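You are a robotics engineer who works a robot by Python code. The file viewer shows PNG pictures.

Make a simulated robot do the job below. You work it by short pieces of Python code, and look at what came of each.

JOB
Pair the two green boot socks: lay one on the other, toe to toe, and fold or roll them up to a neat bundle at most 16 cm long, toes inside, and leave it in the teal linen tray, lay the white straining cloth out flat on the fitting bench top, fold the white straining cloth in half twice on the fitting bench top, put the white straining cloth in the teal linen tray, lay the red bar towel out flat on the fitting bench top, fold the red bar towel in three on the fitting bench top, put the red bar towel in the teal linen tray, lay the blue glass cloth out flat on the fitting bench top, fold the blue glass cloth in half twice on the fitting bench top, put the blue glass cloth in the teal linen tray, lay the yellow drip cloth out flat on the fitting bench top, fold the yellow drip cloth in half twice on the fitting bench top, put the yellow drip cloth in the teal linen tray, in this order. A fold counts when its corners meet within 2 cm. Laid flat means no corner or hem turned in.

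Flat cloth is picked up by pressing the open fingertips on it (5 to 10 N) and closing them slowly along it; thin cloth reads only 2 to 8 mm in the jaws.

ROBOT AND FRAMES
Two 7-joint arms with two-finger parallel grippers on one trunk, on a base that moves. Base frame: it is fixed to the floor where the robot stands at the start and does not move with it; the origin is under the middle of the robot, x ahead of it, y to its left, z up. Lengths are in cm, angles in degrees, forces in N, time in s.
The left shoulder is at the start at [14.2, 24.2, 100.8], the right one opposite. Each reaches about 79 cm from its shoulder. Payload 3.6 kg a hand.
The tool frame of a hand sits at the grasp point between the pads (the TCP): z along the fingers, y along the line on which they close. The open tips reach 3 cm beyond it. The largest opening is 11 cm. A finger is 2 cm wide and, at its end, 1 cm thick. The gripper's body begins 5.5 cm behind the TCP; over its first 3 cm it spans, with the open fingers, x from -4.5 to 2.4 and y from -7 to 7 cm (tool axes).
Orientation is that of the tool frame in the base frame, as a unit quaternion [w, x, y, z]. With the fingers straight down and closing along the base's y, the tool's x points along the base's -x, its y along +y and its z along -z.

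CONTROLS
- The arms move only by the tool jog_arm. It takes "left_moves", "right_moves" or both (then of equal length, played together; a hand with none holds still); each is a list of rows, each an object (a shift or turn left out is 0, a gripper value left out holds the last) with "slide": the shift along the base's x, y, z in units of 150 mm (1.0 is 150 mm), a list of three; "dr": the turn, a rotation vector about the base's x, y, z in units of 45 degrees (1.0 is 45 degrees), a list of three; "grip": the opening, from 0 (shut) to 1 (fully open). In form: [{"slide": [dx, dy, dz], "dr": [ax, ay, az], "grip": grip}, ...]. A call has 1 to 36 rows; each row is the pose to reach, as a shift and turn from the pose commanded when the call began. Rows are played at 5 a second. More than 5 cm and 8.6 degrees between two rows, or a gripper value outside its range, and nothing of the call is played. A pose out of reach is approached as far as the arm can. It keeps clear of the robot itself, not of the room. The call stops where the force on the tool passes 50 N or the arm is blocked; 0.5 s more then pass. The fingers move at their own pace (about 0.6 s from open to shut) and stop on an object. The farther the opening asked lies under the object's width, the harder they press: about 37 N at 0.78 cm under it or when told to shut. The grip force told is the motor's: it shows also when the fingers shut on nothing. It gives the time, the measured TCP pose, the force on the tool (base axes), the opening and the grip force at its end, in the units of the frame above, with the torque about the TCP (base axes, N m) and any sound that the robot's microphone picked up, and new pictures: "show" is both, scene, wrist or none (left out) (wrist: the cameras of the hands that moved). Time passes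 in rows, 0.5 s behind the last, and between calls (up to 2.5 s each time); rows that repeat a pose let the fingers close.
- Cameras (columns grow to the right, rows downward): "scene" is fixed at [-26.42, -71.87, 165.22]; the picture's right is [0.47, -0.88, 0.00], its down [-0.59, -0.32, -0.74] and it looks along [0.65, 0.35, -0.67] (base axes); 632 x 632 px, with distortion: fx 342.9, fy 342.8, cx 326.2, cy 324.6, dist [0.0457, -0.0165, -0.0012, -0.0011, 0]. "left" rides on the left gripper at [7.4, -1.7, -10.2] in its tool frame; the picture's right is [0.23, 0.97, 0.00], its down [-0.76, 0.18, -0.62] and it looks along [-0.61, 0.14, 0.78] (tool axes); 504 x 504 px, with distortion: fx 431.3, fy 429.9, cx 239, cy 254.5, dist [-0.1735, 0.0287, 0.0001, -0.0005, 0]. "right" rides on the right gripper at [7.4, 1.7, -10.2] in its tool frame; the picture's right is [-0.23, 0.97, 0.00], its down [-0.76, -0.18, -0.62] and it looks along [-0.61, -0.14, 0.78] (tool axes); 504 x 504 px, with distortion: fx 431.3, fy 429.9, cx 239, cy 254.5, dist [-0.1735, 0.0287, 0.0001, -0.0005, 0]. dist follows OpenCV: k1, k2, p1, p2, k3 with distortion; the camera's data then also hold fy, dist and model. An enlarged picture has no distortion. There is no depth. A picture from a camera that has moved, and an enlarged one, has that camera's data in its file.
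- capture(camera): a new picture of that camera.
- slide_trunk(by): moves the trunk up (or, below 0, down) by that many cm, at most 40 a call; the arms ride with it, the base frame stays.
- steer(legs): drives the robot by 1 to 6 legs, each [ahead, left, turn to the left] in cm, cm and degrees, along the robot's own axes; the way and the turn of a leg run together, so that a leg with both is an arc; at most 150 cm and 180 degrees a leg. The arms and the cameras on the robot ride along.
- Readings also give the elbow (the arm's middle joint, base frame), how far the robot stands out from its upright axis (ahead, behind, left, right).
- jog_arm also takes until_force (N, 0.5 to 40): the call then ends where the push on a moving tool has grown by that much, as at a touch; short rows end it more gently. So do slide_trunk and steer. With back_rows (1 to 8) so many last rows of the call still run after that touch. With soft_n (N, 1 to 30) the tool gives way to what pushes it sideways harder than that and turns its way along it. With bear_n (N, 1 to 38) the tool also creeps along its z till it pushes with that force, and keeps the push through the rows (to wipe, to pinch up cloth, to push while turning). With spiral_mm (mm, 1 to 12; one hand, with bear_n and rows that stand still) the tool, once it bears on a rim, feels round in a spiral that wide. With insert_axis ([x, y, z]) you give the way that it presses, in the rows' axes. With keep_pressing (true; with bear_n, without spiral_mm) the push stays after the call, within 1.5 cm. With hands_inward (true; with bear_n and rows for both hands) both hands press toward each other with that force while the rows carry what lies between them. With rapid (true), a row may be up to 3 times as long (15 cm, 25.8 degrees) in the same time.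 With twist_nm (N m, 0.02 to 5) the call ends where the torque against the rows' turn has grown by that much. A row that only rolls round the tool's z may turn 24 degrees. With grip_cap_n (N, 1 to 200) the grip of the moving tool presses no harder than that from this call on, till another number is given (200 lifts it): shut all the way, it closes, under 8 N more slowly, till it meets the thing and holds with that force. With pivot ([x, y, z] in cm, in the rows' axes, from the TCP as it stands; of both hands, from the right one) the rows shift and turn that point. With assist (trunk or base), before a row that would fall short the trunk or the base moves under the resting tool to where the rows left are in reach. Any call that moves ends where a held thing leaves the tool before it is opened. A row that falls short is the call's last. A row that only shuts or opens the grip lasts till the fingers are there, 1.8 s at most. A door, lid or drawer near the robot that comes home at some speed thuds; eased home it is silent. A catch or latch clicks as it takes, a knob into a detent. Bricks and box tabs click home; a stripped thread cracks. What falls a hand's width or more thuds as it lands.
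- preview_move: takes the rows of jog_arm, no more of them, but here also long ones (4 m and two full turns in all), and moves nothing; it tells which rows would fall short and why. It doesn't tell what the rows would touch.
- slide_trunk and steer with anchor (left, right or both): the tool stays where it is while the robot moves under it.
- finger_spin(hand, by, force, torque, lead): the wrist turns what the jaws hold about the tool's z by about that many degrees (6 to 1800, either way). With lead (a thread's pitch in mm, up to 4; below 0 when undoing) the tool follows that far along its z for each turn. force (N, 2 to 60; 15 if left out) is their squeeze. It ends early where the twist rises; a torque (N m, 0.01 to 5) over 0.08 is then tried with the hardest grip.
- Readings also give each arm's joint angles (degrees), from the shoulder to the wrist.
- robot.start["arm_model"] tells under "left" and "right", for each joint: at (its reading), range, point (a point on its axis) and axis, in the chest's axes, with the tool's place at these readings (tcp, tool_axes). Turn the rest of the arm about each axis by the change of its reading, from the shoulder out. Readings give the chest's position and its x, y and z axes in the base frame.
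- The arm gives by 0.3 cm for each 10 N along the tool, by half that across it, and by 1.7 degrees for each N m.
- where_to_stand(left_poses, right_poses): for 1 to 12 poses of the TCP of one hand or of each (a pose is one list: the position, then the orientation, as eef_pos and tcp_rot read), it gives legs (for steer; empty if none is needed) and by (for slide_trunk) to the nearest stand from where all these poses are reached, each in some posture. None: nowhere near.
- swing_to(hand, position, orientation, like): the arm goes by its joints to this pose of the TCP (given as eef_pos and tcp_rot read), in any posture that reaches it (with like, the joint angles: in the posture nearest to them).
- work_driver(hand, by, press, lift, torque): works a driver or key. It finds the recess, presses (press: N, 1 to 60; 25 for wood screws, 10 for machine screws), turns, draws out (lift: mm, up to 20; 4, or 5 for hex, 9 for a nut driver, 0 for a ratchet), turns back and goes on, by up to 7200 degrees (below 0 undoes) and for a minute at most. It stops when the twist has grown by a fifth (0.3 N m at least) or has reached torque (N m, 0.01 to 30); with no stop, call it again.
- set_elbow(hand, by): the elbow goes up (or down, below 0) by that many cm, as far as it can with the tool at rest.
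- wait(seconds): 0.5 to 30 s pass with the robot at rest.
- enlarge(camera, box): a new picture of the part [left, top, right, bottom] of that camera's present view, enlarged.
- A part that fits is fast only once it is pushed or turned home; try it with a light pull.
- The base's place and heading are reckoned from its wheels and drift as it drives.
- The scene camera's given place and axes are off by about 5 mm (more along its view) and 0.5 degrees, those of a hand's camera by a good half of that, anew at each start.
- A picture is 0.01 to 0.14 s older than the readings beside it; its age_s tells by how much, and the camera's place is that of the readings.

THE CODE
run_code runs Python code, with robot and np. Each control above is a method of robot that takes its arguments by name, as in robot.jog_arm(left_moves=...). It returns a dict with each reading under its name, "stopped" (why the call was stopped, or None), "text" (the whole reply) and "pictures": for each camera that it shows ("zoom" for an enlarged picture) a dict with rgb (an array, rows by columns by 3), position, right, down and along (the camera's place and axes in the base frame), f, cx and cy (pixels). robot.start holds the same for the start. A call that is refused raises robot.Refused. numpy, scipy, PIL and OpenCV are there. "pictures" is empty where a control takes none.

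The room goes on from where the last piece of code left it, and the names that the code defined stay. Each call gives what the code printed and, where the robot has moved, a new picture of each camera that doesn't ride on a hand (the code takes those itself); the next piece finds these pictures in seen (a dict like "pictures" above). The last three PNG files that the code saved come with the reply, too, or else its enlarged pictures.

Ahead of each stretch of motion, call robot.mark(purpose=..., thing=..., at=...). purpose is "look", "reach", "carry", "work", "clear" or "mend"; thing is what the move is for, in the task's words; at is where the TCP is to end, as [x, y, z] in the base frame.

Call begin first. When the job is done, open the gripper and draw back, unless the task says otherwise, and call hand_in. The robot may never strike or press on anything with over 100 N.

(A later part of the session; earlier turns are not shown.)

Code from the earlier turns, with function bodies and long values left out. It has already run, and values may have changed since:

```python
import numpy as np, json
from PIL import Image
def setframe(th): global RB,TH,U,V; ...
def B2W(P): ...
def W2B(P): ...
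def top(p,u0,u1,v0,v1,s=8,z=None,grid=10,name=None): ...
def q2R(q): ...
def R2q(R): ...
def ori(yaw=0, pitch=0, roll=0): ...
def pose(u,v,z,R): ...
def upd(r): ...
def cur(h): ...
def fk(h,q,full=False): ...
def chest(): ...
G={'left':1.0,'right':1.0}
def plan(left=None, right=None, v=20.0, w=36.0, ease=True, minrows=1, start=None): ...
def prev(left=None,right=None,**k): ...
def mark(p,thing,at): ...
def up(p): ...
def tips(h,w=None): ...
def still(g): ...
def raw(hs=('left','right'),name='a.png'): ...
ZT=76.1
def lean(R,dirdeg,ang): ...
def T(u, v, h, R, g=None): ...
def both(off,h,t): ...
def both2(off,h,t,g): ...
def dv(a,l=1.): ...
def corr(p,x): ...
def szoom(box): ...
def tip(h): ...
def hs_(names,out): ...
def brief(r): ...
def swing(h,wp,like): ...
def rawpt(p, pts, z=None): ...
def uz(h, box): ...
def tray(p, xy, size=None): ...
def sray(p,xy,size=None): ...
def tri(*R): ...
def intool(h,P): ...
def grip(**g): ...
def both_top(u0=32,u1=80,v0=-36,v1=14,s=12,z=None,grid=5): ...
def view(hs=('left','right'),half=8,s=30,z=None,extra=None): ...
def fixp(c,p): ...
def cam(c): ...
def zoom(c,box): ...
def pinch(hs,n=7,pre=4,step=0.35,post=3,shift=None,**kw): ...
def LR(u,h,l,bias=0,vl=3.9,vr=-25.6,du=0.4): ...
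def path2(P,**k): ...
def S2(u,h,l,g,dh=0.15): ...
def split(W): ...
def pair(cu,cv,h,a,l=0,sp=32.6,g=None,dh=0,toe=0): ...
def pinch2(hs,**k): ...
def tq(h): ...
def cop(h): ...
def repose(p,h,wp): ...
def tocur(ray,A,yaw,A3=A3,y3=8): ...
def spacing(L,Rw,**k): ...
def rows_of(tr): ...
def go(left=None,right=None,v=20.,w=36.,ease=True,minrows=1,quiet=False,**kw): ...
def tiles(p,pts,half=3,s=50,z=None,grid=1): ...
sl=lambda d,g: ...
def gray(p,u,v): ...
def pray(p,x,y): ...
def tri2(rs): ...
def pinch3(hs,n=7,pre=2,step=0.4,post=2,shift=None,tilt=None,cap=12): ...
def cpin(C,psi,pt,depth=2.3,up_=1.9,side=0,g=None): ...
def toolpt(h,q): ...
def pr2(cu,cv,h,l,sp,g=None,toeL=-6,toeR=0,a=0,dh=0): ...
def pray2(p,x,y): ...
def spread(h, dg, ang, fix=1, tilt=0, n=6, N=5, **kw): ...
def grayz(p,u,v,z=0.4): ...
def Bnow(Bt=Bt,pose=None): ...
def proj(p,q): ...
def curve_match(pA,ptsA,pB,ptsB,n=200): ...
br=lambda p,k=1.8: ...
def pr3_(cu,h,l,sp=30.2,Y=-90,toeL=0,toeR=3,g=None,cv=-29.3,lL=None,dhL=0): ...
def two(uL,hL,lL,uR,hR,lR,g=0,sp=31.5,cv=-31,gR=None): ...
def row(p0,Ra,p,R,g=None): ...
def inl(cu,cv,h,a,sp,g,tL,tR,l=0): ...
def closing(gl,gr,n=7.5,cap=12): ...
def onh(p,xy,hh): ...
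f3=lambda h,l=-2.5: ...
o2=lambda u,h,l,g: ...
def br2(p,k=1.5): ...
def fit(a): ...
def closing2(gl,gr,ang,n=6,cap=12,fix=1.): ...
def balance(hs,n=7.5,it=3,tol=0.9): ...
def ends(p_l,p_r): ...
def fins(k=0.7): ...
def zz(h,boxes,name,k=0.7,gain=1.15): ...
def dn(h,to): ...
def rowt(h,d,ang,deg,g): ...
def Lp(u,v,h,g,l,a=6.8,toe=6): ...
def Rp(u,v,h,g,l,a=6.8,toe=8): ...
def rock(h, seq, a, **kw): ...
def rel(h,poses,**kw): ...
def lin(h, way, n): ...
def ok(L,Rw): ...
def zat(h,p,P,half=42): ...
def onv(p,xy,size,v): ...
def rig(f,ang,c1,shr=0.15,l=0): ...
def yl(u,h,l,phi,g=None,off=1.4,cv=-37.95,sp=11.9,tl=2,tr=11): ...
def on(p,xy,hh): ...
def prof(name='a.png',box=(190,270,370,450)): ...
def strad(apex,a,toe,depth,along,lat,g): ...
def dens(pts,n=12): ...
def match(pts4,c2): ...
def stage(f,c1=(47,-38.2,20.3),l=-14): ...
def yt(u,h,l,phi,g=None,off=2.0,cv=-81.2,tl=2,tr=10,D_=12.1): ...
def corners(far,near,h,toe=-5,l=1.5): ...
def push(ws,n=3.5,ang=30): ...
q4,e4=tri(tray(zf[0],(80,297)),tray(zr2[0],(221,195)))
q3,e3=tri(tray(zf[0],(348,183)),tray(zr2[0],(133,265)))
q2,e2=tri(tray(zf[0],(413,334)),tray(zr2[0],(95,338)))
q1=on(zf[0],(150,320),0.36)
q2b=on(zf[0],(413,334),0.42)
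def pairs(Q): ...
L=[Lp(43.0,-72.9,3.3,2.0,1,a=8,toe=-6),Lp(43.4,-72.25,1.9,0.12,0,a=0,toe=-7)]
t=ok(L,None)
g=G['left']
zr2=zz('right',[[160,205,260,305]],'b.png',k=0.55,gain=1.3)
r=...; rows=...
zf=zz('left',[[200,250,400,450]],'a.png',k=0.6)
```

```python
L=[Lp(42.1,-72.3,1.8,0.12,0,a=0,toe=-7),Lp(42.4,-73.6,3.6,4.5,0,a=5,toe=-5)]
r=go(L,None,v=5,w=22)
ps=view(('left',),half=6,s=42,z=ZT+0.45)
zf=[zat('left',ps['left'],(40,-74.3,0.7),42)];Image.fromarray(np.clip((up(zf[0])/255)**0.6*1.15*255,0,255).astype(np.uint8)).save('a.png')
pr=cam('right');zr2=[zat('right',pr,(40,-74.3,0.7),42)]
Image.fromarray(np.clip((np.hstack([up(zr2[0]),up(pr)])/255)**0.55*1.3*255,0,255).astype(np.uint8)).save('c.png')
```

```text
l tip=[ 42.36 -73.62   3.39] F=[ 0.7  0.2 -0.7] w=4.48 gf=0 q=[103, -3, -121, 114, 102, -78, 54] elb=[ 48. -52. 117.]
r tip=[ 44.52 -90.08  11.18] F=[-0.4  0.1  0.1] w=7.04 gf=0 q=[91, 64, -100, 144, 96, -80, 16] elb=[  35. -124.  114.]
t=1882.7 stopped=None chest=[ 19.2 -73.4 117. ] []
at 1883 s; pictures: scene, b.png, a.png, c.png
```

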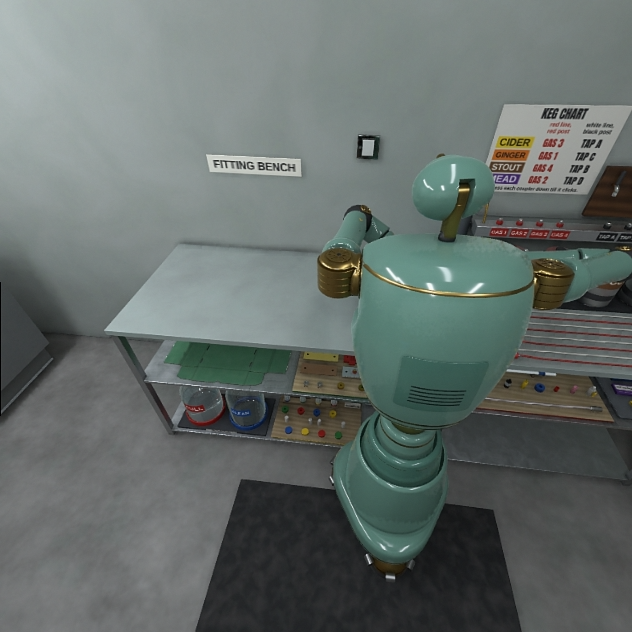

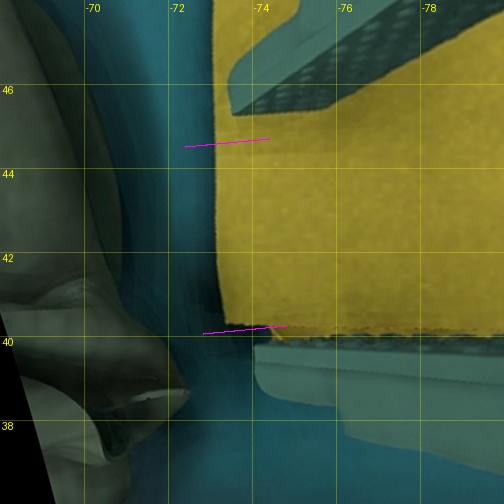

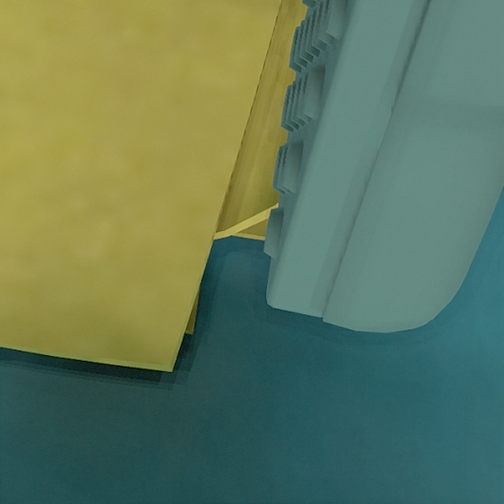

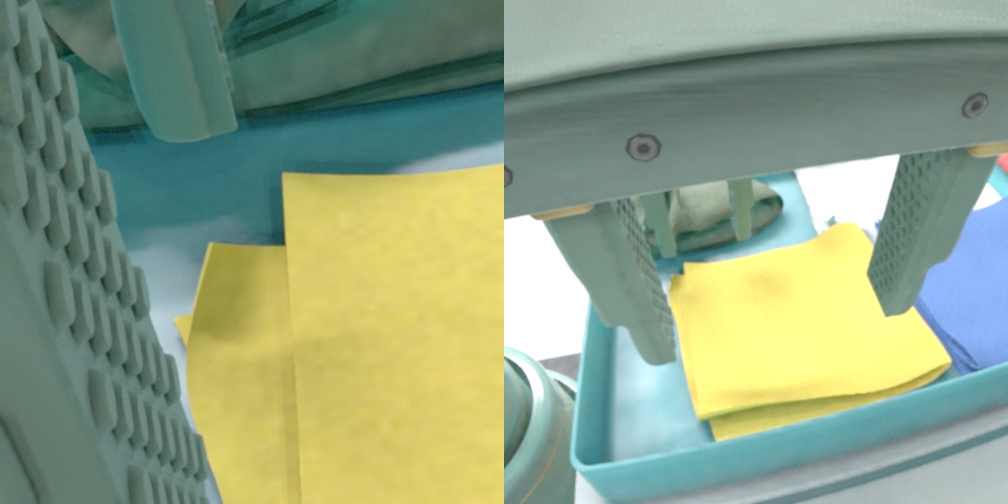

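```python
L=[Lp(40.8,-74.2,3.6,6.5,0,a=20,toe=-5)]
r=go(L,None,v=5,w=22,quiet=True)
ps=view(('left',),half=6,s=42,z=ZT+0.45)
zf=[zat('left',ps['left'],(39.5,-74.3,0.7),42)];Image.fromarray(np.clip((up(zf[0])/255)**0.6*1.15*255,0,255).astype(np.uint8)).save('a.png')
```

```text
at 1885 s; pictures: scene, t.png, b.png, a.png
```

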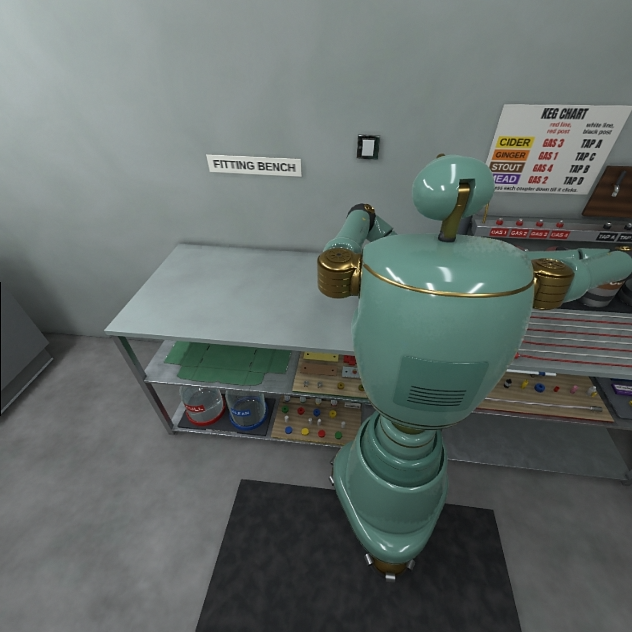

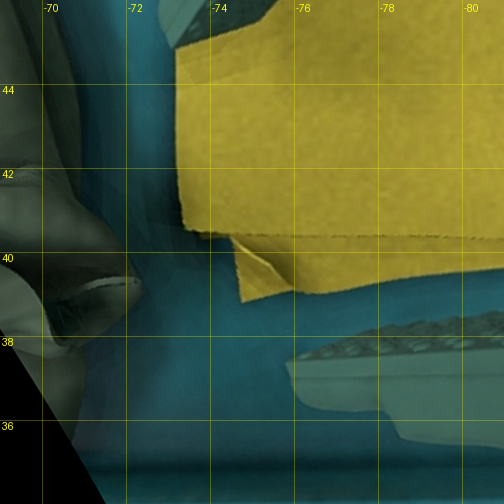

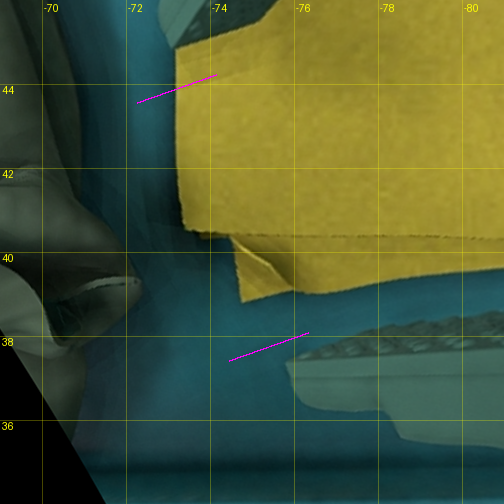

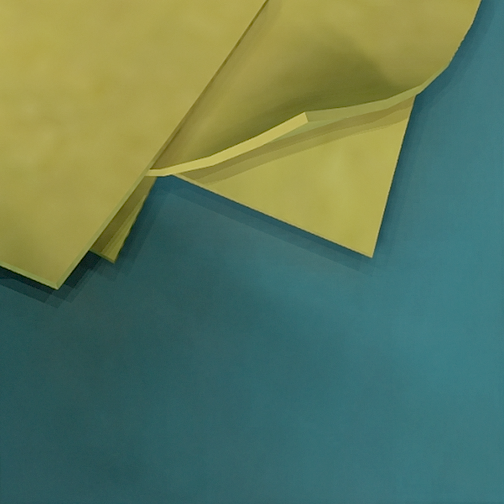

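```python
q4,e4=tri(tray(zf[0],(58,286)),tray(zr2[0],(283,173)));q3,e3=tri(tray(zf[0],(307,117)),tray(zr2[0],(210,243)));q2,e2=tri(tray(zf[0],(373,256)),tray(zr2[0],(175,319)))
q1=on(zf[0],(115,261),0.36);q2b=on(zf[0],(373,256),0.42)
print(q1,q2.round(2),q2b,q3.round(2),q4.round(2),e2,e3,e4)
pairs([q1,q2b,q3,q4])
pr=cam('right');top(pr,34,58,-92,-68,s=22,grid=2,name='a.png',z=ZT+0.6)
```

```text
[ 40.33 -73.81   0.36] [ 38.82 -74.82   0.32] [ 38.82 -74.79   0.42] [ 39.53 -74.99   1.6 ] [ 40.45 -73.23   1.15] [0.01, 0.01] [0.02, 0.02] [0.03, 0.03]
F1-F2 1.80 (flat 1.80); F1-F3 1.88 (flat 1.42); F2-F3 1.39 (flat 0.74); F1-F4 0.99 (flat 0.59); F2-F4 2.37 (flat 2.25); F3-F4 2.03 (flat 1.98);
at 1885 s; pictures: a.png
```

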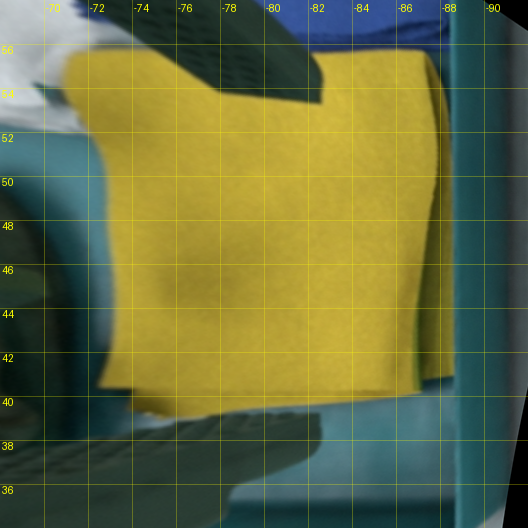

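```python
FAR=np.array((43.4,-73.5));NEAR=np.array((38.85,-76.5))
L=[corners(FAR,NEAR,1.85,toe=-6,l=-0.3)]
t=ok(L,None);print(t[:300])
mark('mend','yellow drip cloth',L[-1][0])
r=go(L,None,v=4,w=20)
ps=view(('left',),half=6,s=42,z=ZT+0.6)
print([(W2B(t)-[0,0,ZT]).round(2) for t in tips('left')])
zf=zz('left',[[175,225,395,445]],'a.png',k=0.6)
```

```text
every row is in reach
l tip=[ 40.51 -74.11   2.02] F=[0.1 0.4 0. ] w=5.41 gf=0 q=[102, -5, -123, 113, 103, -72, 79] elb=[ 48. -53. 116.]
r tip=[ 44.52 -90.06  11.18] F=[-0.1 -0.8  1.1] w=7.04 gf=0 q=[91, 64, -100, 144, 96, -80, 16] elb=[  35. -124.  114.]
t=1885.8 stopped=None chest=[ 19.2 -73.4 117. ] []
[array([ 38.8 , -76.42,   1.95]), array([ 37.71, -74.76,   2.16]), array([ 43.32, -73.45,   1.87]), array([ 42.23, -71.79,   2.08])]
at 1886 s; pictures: scene, t.png, b.png, a.png
```

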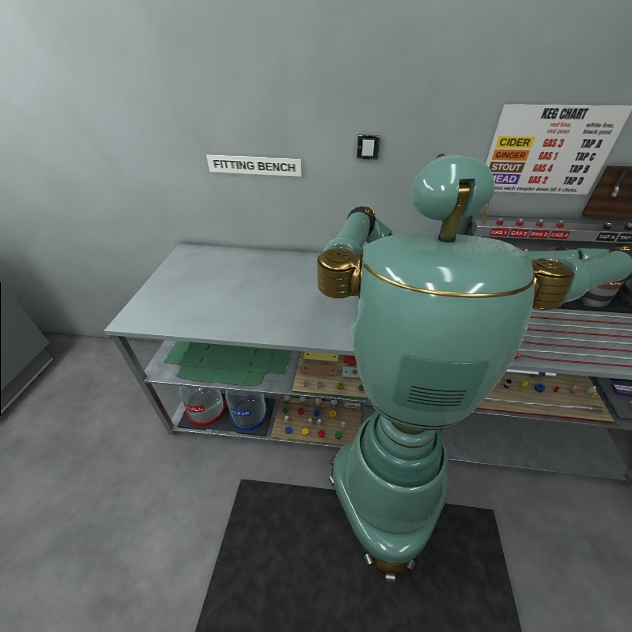

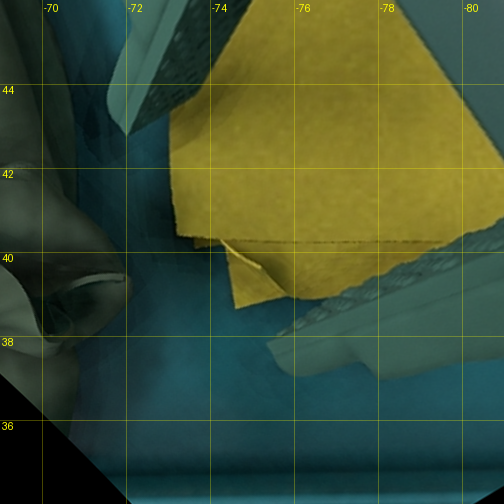

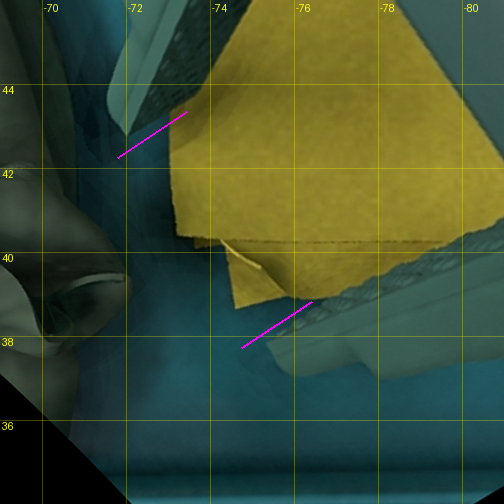

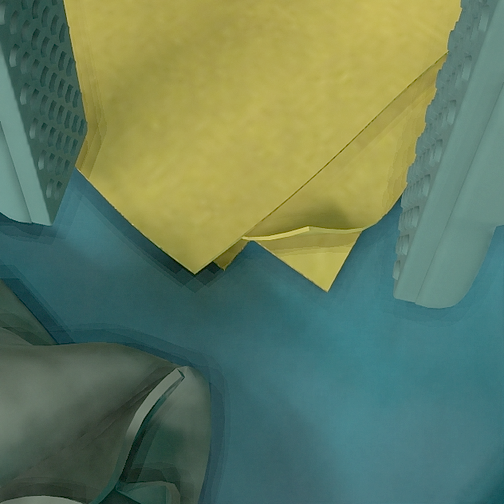

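```python
g=G['left']
def rw(d,deg):
    x=rowt('left',d,33,deg,g);return x
rows=[rw([-0.07,-0.03,-0.6],0.3),rw([-0.12,-0.05,-1.2],0.6)]+[rw([-0.12,-0.05,-1.25],0.6)]*6
r=upd(robot.jog_arm(left_moves=rows,bear_n=3.0));brief(r);print(cop('left'))
ps=view(('left',),half=6,s=42,z=ZT+0.5)
print([(W2B(t)-[0,0,ZT]).round(2) for t in tips('left')])
zf=zz('left',[[175,225,395,445]],'a.png',k=0.6)
```

```text
l tip=[ 40.63 -74.12   0.58] F=[-0.3 -0.4  2.1] w=5.41 gf=0 q=[100, -6, -125, 111, 101, -72, 80] elb=[ 48. -54. 116.]
r tip=[ 44.51 -90.08  11.18] F=[ 0.1 -0.7 -0.1] w=7.04 gf=0 q=[91, 63, -100, 144, 96, -80, 16] elb=[  35. -124.  114.]
t=1887.6 stopped=None chest=[ 19.2 -73.4 117. ] ['left_mean force: [0.03, -0.42, 3.9]', 'right_mean force: [0.15, 0.23, 0.01]']
(4.34, 2.1)
[array([ 38.93, -76.45,   0.46]), array([ 37.82, -74.79,   0.68]), array([ 43.43, -73.44,   0.47]), array([ 42.32, -71.79,   0.69])]
at 1888 s; pictures: scene, t.png, b.png, a.png
```

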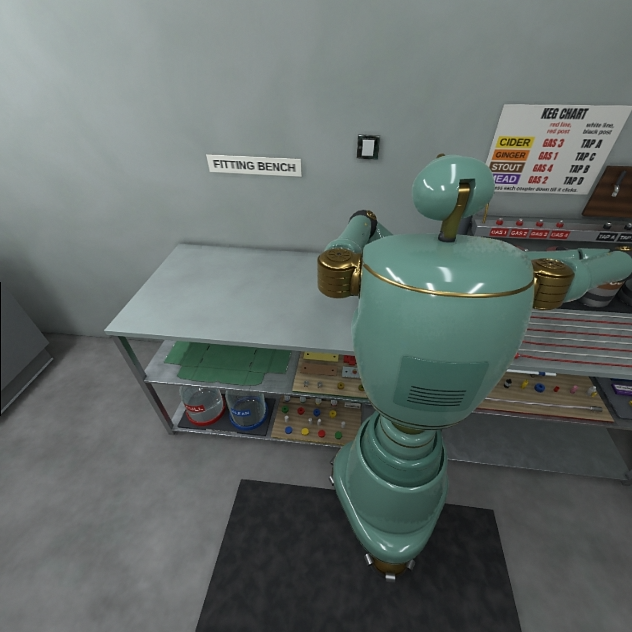

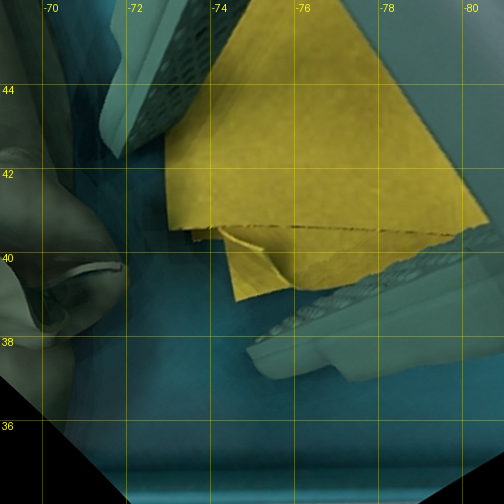

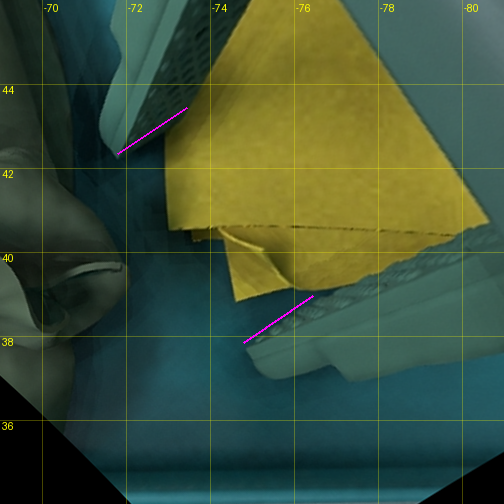

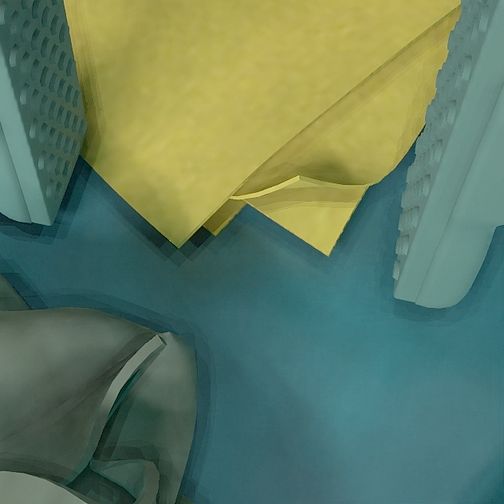

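```python
def draw(dfar,ts,l0,l1,n=2.5):
    tp=[W2B(t)[:2] for t in tips('left')];near,far=tp[0],tp[2];h=tip('left')[2]
    p0,R0_=cur('left');base=corners(far,near,h,toe=-6,l=l0);rows=[]
    for t_ in ts:
        p,R,g=corners(far+np.array(dfar)*t_,near,h,toe=-6,l=l0+(l1-l0)*min(1,t_*2))
        rows.append({'slide':[float(x) for x in B2W(p-base[0])/15],'dr':[float(x) for x in np.degrees((R*base[1].inv()).as_rotvec())/45],'grip':float(G['left']+g-base[2])})
    r=upd(robot.jog_arm(left_moves=rows,bear_n=n));G['left']=rows[-1]['grip'];brief(r);print(cop('left'))
    print([(W2B(t)-[0,0,ZT]).round(2) for t in tips('left')])
draw((-1.3,-0.15),[1/3,1/3,2/3,2/3,2/3],0.1,0.9)
ps=view(('left',),half=6,s=42,z=ZT+0.5)
zf=zz('left',[[175,225,395,445]],'a.png',k=0.6)
pr=cam('right');Image.fromarray(np.clip((up(pr)/255)**0.7*1.1*255,0,255).astype(np.uint8)).save('c.png')
```

```text
l tip=[ 39.85 -74.21   0.62] F=[-0.2 -0.1  3. ] w=4.62 gf=0 q=[101, -7, -125, 112, 101, -71, 86] elb=[ 48. -54. 116.]
r tip=[ 44.51 -90.08  11.18] F=[-0.7 -1.1 -0.3] w=7.04 gf=0 q=[91, 64, -100, 144, 96, -80, 16] elb=[  35. -124.  114.]
t=1888.8 stopped=None chest=[ 19.2 -73.4 117. ] ['left_mean force: [0.56, 0.35, 1.7]', 'right_mean force: [0.01, -0.2, 0.61]']
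(2.63, 3.0)
[array([ 38.67, -76.43,   0.49]), array([ 37.43, -74.88,   0.7 ]), array([ 42.28, -73.55,   0.53]), array([ 41.04, -71.99,   0.75])]
at 1889 s; pictures: scene, b.png, a.png, c.png
```

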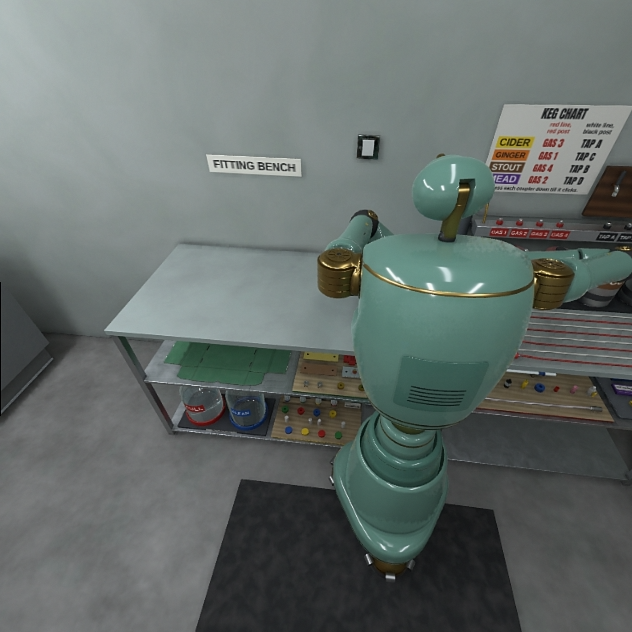

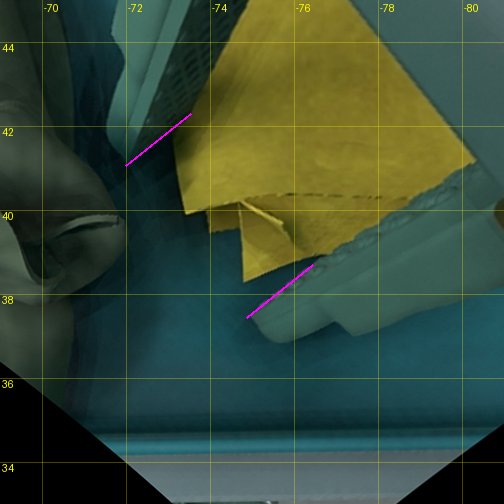

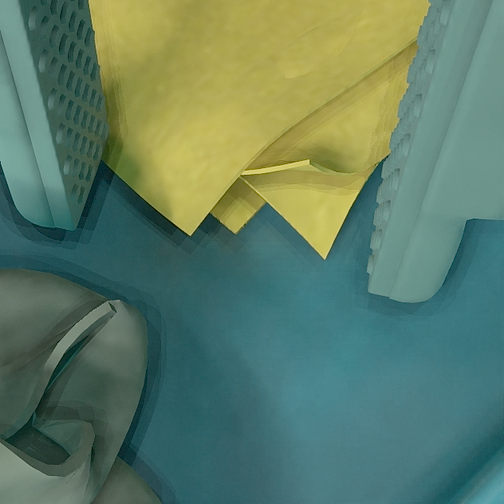

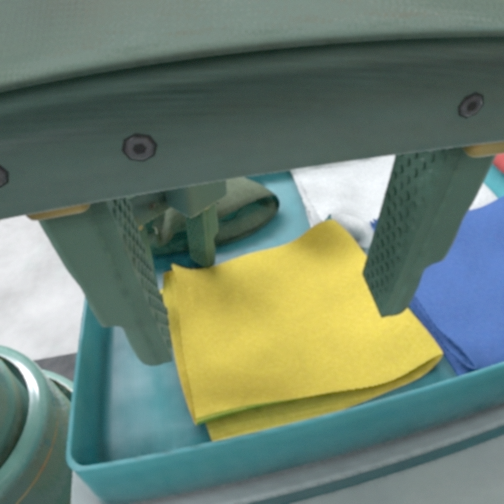

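```python
L=[Lp(39.85,-74.2,1.7,5.0,1,a=38,toe=-6),Lp(42.5,-74.2,5.5,6.5,0,a=20,toe=-2)]
r=go(L,None,v=6,w=25)
ps=both_top(34,58,-92,-68,s=22,grid=2,z=ZT+0.6)
zf=[zat('left',ps['left'],(39.3,-74.3,0.7),42),zat('right',ps['right'],(39.3,-74.3,0.7),42)];Image.fromarray(np.clip((np.hstack([up(z) for z in zf])/255)**0.6*1.2*255,0,255).astype(np.uint8)).save('c.png')
```

```text
l tip=[ 42.56 -74.25   5.41] F=[-0.6  0.6 -0.2] w=6.48 gf=0 q=[106, -1, -120, 117, 103, -74, 67] elb=[ 48. -51. 119.]
r tip=[ 44.52 -90.08  11.18] F=[-0.9  0.6 -0.6] w=7.04 gf=0 q=[91, 64, -100, 144, 96, -80, 16] elb=[  35. -124.  114.]
t=1891.0 stopped=None chest=[ 19.2 -73.4 117. ] []
at 1891 s; pictures: scene, a.png, b.png, c.png
```

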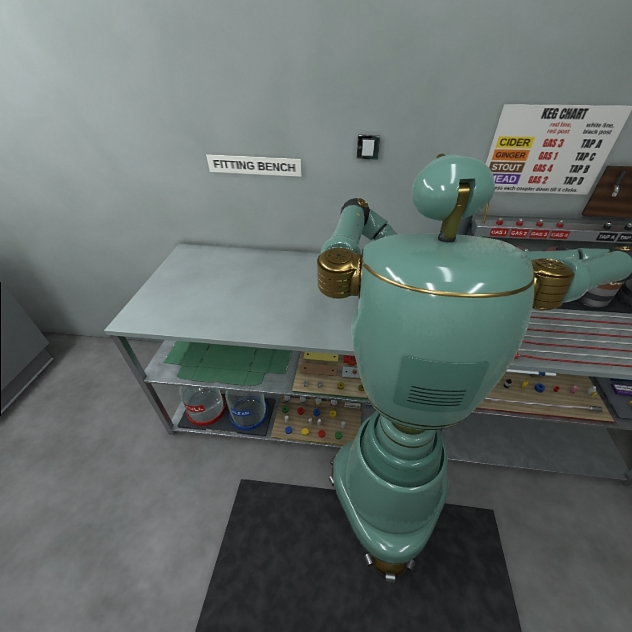

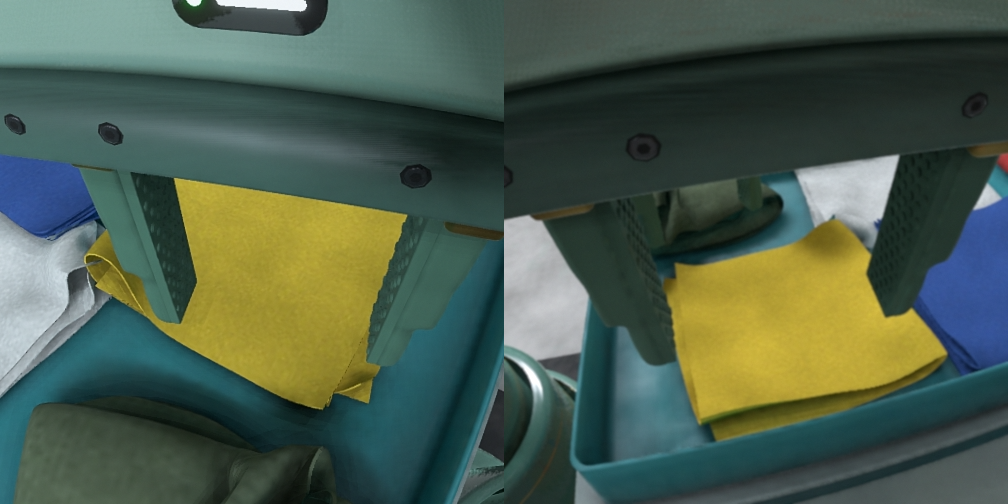

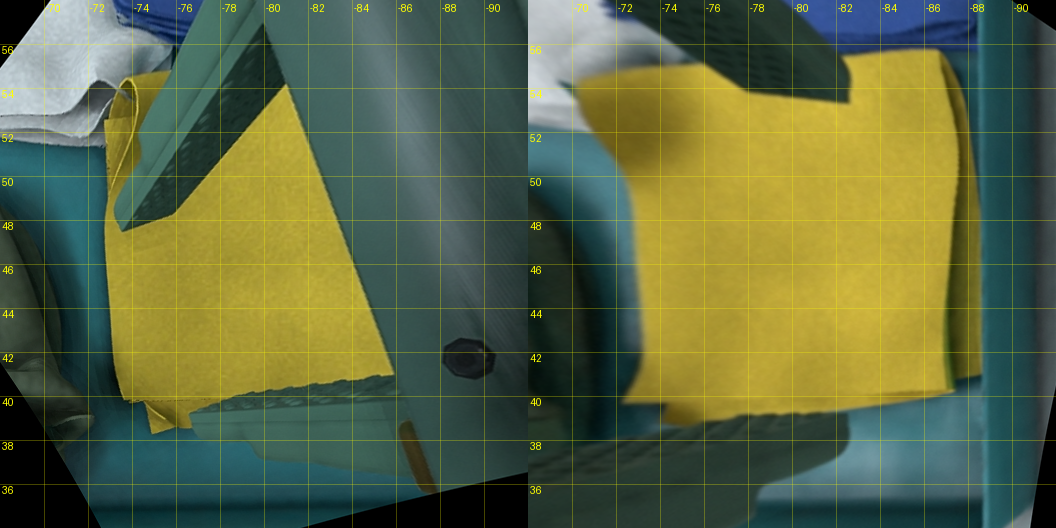

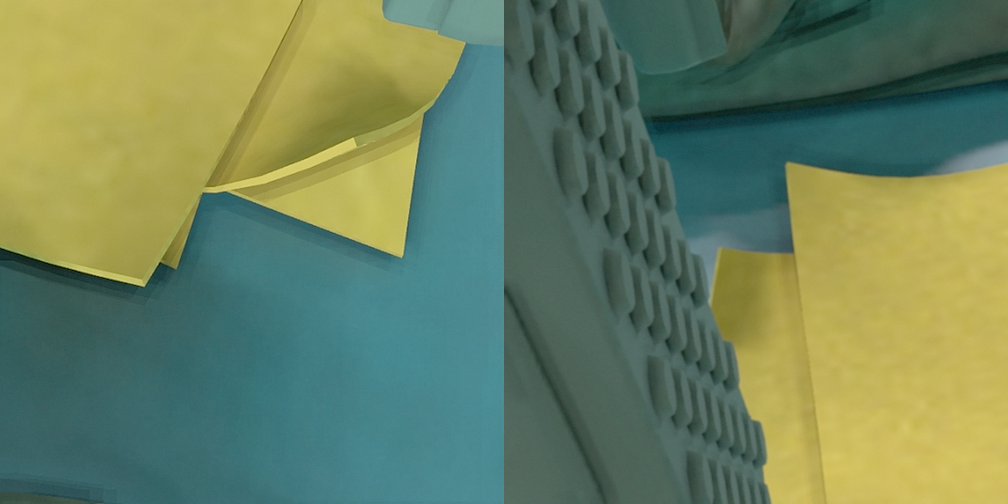

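```python
q4,e4=tri(tray(zf[0],(144,283)),tray(zf[1],(787-504,162)));q3,e3=tri(tray(zf[0],(355,141)),tray(zf[1],(721-504,248)))
q1=on(zf[0],(177,268),0.36);q2b=on(zf[0],(403,256),0.42)
print(q1,q2b,q3.round(2),q4.round(2),e3,e4)
pairs([q1,q2b,q3,q4]);print()
zg=zz('left',[[70,230,170,330],[170,310,330,470]],'a.png',k=0.6)
zh=zz('right',[[270,195,370,295],[170,215,290,335]],'b.png',k=0.6)
```

```text
[ 39.7  -73.98   0.36] [ 38.27 -74.99   0.42] [ 38.94 -75.14   1.58] [ 39.8  -73.41   1.45] [0.03, 0.03] [0.0, 0.0]
F1-F2 1.75 (flat 1.75); F1-F3 1.85 (flat 1.39); F2-F3 1.35 (flat 0.68); F1-F4 1.23 (flat 0.58); F2-F4 2.43 (flat 2.20); F3-F4 1.94 (flat 1.93);
at 1891 s; pictures: a.png, b.png
```

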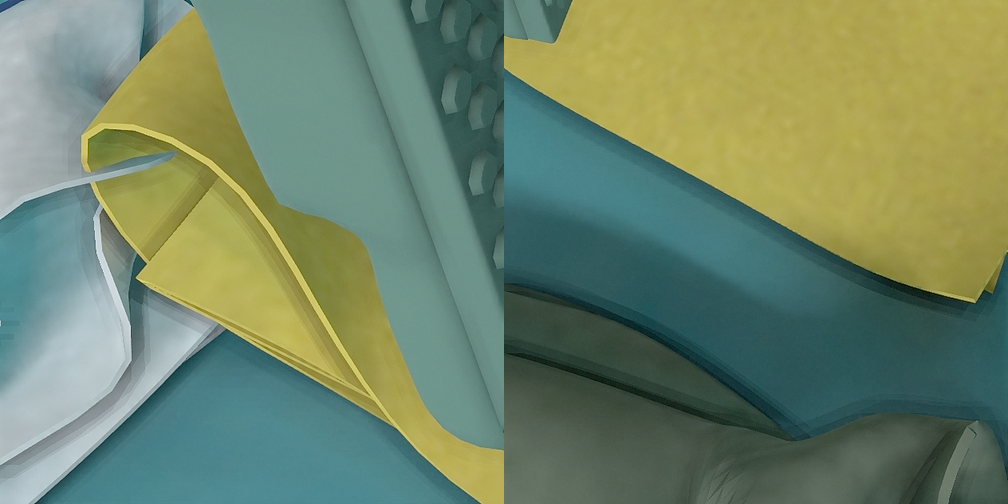

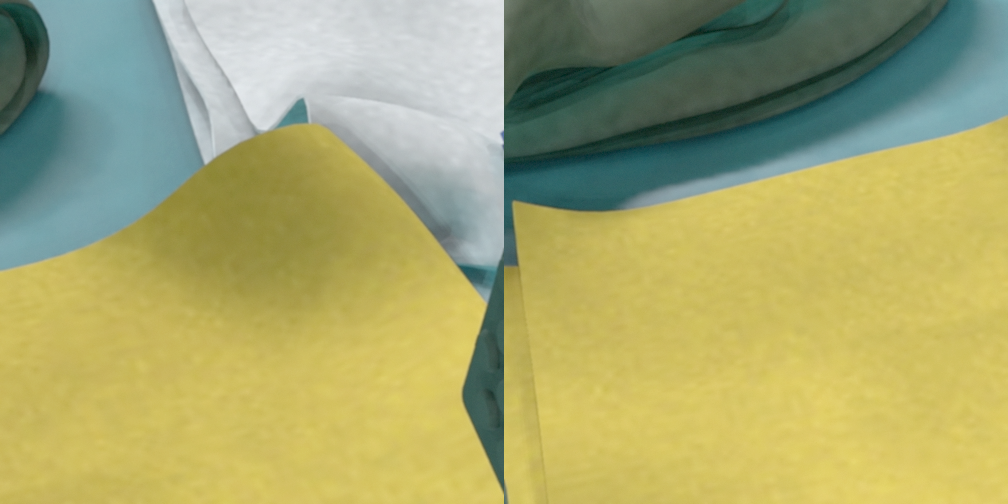

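```python
L=[Lp(42.0,-74.0,5.0,4.0,0,a=55,toe=-1),Lp(41.3,-73.85,2.6,2.3,-2.5,a=90,toe=0)]
Rw=[Rp(46,-91,12,7.5,0,a=0,toe=17),Rp(47,-92.5,13,8,0,a=0,toe=19)]
t=ok(L,Rw);print(t[:300])
print(ok(L+[Lp(41.3,-74.2,1.2,1.5,25,a=90,toe=0)],Rw+[Rw[-1]])[:300])
```

```text
every row is in reach
every row is in reach
at 1891 s; pictures: scene
```

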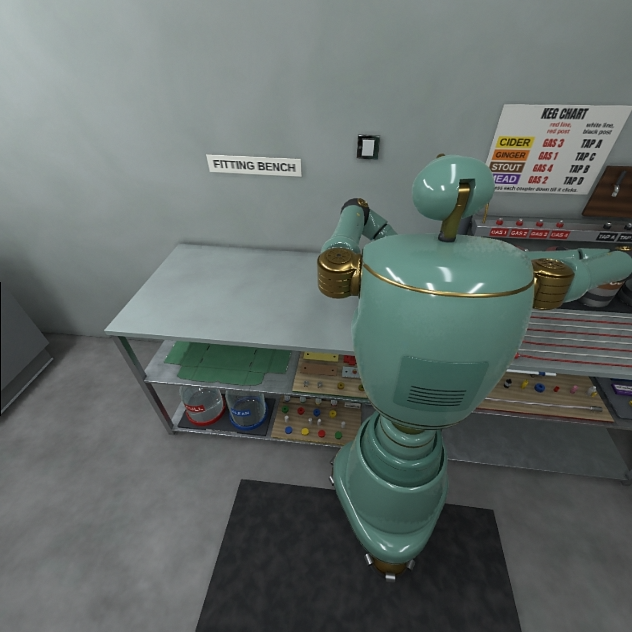

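```python
mark('mend','yellow drip cloth',L[-1][0])
r=go(L,Rw,v=6,w=35)
ps=view(('left',),half=5,s=50,z=ZT+0.7)
print([(W2B(t)-[0,0,ZT]).round(2) for t in tips('left')])
zf=zz('left',[[175,245,375,445]],'a.png',k=0.6)
pr=cam('right');Image.fromarray(np.clip((up(pr)/255)**0.7*1.1*255,0,255).astype(np.uint8)).save('c.png')
```

```text
l tip=[ 41.23 -74.05   2.57] F=[ 0.1 -0.1  0.7] w=2.32 gf=0 q=[106, -3, -126, 119, 91, -63, 140] elb=[ 48. -52. 119.]
r tip=[ 46.8  -92.37  12.9 ] F=[0.2 0.  0.3] w=8.05 gf=0 q=[92, 71, -96, 140, 104, -76, 1] elb=[  32. -126.  115.]
t=1894.0 stopped=None chest=[ 19.2 -73.4 117. ] []
[array([ 42.22, -75.21,   2.61]), array([ 40.22, -75.21,   2.62]), array([ 42.23, -72.9 ,   2.53]), array([ 40.23, -72.89,   2.54])]
at 1894 s; pictures: scene, b.png, a.png, c.png
```

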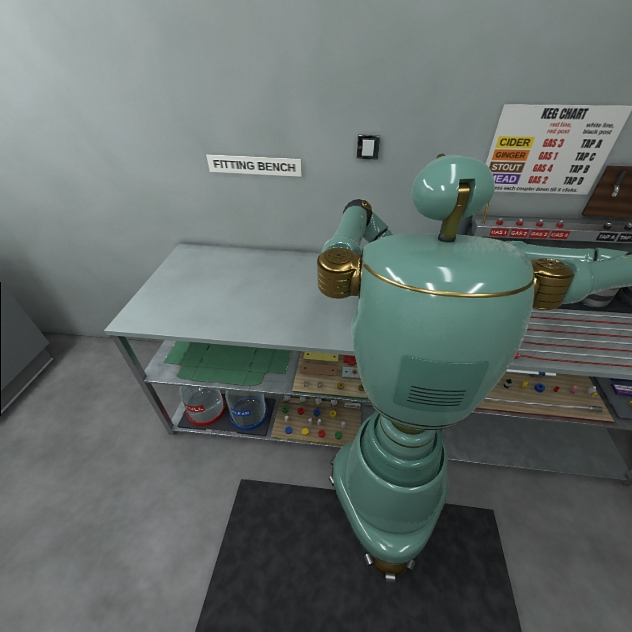

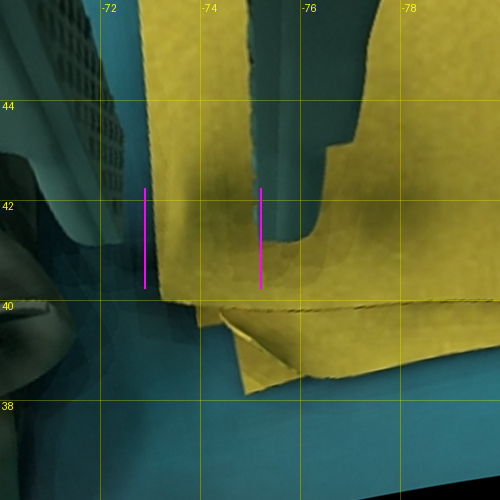

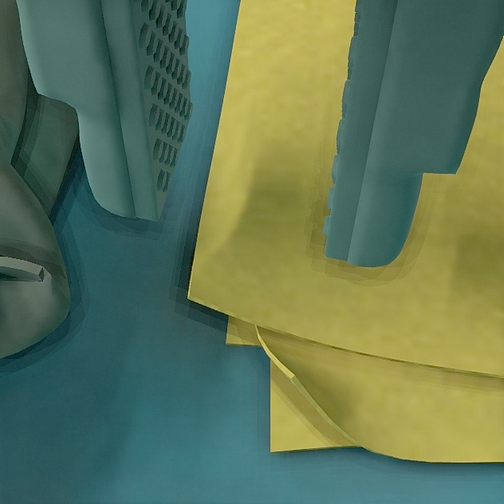

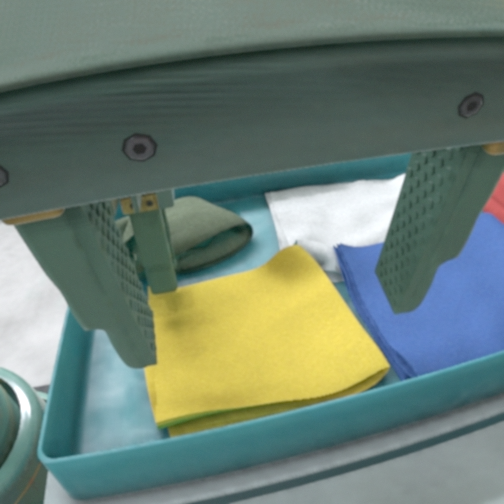

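```python
g=G['left']
rows=[sl([0.05,0.25,-0.7],g),sl([0.1,0.3,-1.4],g)]+[sl([0.1,0.3,-1.55],g)]*6
r=upd(robot.jog_arm(left_moves=rows,bear_n=2.5));brief(r);print(cop('left'))
ps=view(('left',),half=5,s=50,z=ZT+0.7)
print([(W2B(t)-[0,0,ZT]).round(2) for t in tips('left')])
zf=zz('left',[[200,270,350,420]],'a.png',k=0.6)
```

```text
l tip=[ 41.47 -73.73   0.55] F=[0.1 0.4 2.1] w=2.32 gf=0 q=[103, -2, -128, 117, 88, -62, 140] elb=[ 48. -52. 117.]
r tip=[ 46.79 -92.36  12.9 ] F=[-0.4 -0.5 -0.3] w=8.05 gf=0 q=[92, 71, -96, 140, 104, -76, 1] elb=[  32. -126.  115.]
t=1895.8 stopped=None chest=[ 19.2 -73.4 117. ] ['left_mean force: [-0.13, 0.01, 0.67]', 'right_mean force: [0.1, 0.15, 0.18]']
(-1.06, 2.1)
[array([ 42.47, -74.89,   0.59]), array([ 40.47, -74.89,   0.61]), array([ 42.47, -72.58,   0.5 ]), array([ 40.47, -72.57,   0.51])]
at 1896 s; pictures: scene, t.png, b.png, a.png
```

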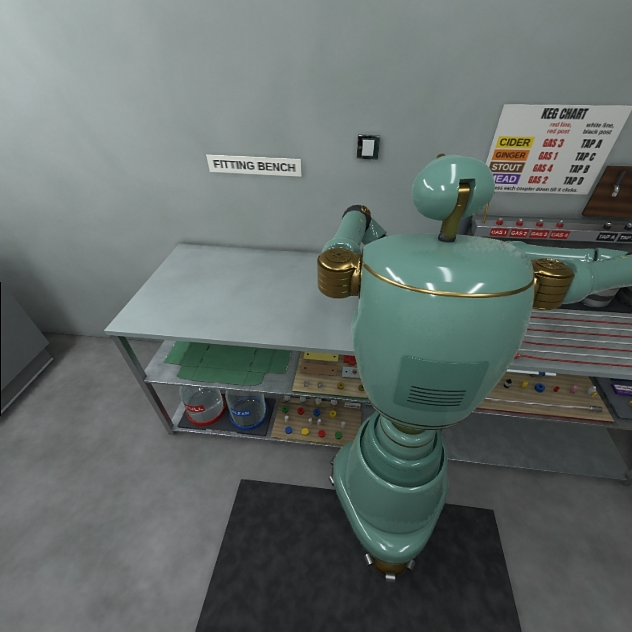

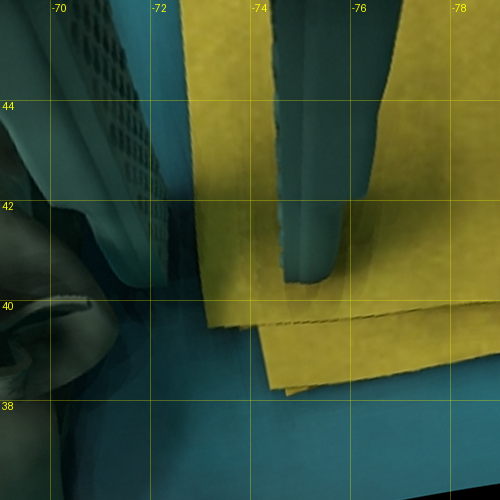

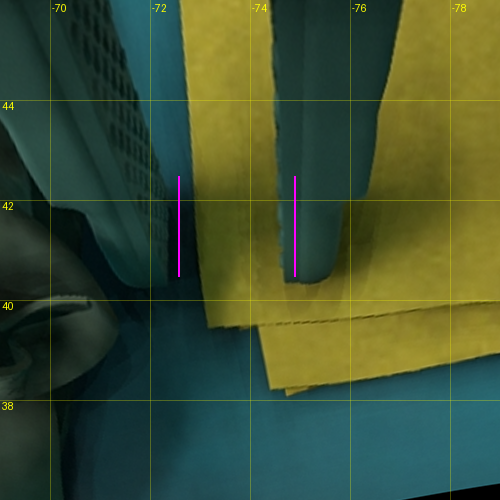

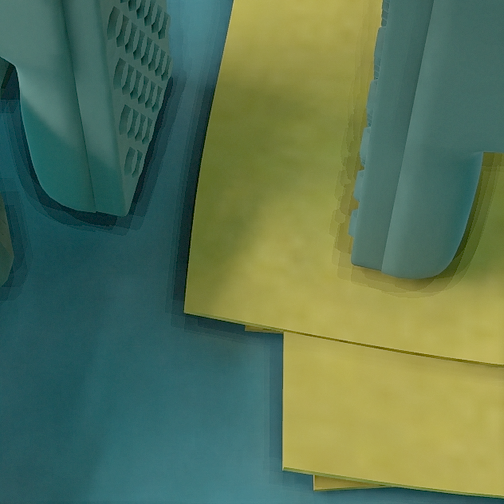

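```python
pr=cam('right');zr2=[zat('right',pr,(39,-74.3,0.7),42)]
for nm,xy,hh in[('F4',(186,312),0.65),('F1',(246,329),0.38),('F3',(283,469),0.55),('F2',(314,489),0.42)]:print(nm,on(zf[0],xy,hh))
g=G['left']
r=upd(robot.jog_arm(left_moves=[sl([0,0,0.4],g),sl([0,0,0.9],g)]));brief(r)
zf2=zz('left',[[200,280,350,430]],'a.png',k=0.6)
pr=cam('right');zr3=[zat('right',pr,(39,-74.3,0.7),42)]
Image.fromarray(np.clip((np.hstack([up(zr2[0]),up(zr3[0])])/255)**0.6*1.2*255,0,255).astype(np.uint8)).save('c.png')
```

```text
F4 [ 39.47 -73.17   0.65]
F1 [ 39.55 -73.78   0.38]
F3 [ 38.25 -74.41   0.55]
F2 [ 38.18 -74.73   0.42]
l tip=[ 41.52 -73.6    1.37] F=[ 0.1 -0.5 -0.5] w=2.32 gf=0 q=[104, -2, -128, 118, 89, -62, 140] elb=[ 48. -52. 117.]
r tip=[ 46.79 -92.35  12.9 ] F=[0.2 0.2 0.8] w=8.05 gf=0 q=[92, 71, -96, 140, 104, -76, 1] elb=[  32. -126.  115.]
t=1896.6 stopped=None chest=[ 19.2 -73.4 117. ] []
at 1897 s; pictures: scene, a.png, c.png
```

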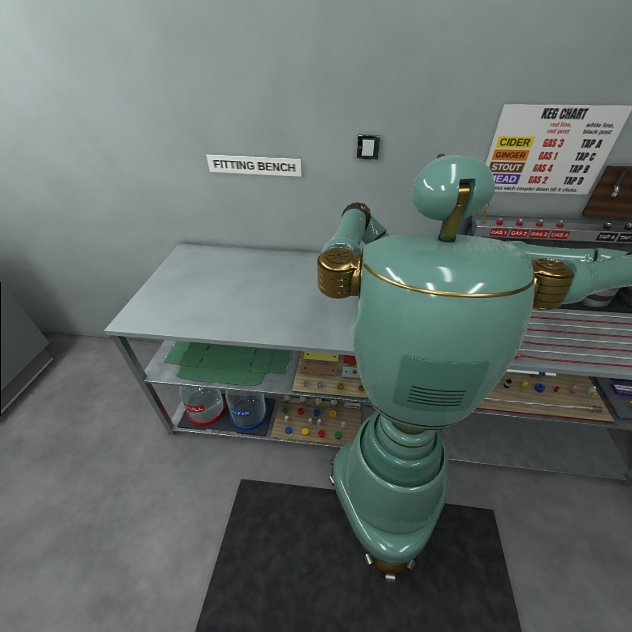

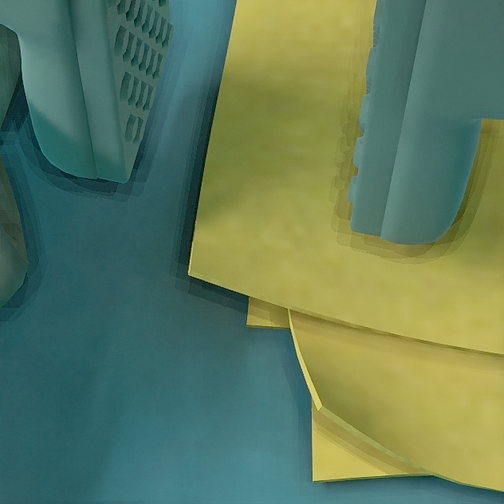

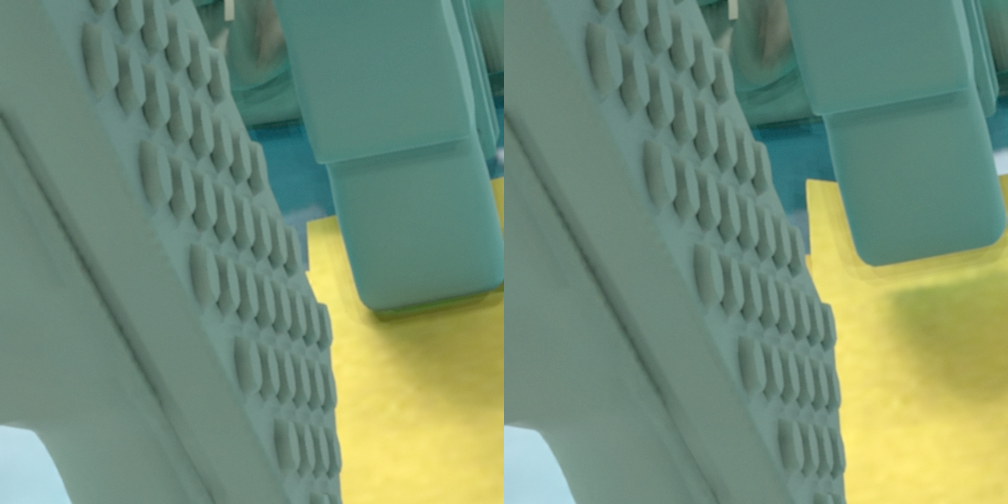

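```python
print('F4',tri(tray(zf2[0],(190,274)),tray(zr3[0],(807-504,179))))
def two(vo,ho,vi,hi,u=41.35):
    d=np.array([vo-vi,ho-hi]);w=np.linalg.norm(d);l=np.degrees(np.arctan2(d[1],d[0]))
    return Lp(u,(vo+vi)/2,(ho+hi)/2,w,l,a=90,toe=0)
way=[two(-72.55,0.58,-74.85,1.0),two(-73.1,0.6,-74.85,0.92),two(-73.45,0.85,-74.85,0.75),two(-73.8,1.05,-74.85,0.72)]
rows=rel('left',lin('left',way[:2],[2,1]));rows+=[rows[-1]]
r=upd(robot.jog_arm(left_moves=rows));G['left']=rows[-1]['grip'];brief(r)
print([(W2B(t)-[0,0,ZT]).round(2) for t in tips('left')])
zf=zz('left',[[200,280,350,430]],'a.png',k=0.6)
```

```text
F4 (array([ 39.7 , -73.22,   1.09]), [0.07, 0.07])
l tip=[ 41.31 -74.08   0.78] F=[ 0.2 -0.1 -0.4] w=1.80 gf=0 q=[100, 5, -127, 121, 76, -60, 142] elb=[ 48. -48. 115.]
r tip=[ 46.81 -92.4   12.91] F=[-0.2 -0.1  0.7] w=8.05 gf=0 q=[92, 71, -96, 140, 105, -76, 1] elb=[  32. -126.  115.]
t=1898.4 stopped=None chest=[ 19.2 -73.4 117. ] []
[array([ 42.32, -74.97,   0.94]), array([ 40.32, -74.97,   0.94]), array([ 42.31, -73.2 ,   0.62]), array([ 40.31, -73.2 ,   0.62])]
at 1899 s; pictures: scene, a.png
```

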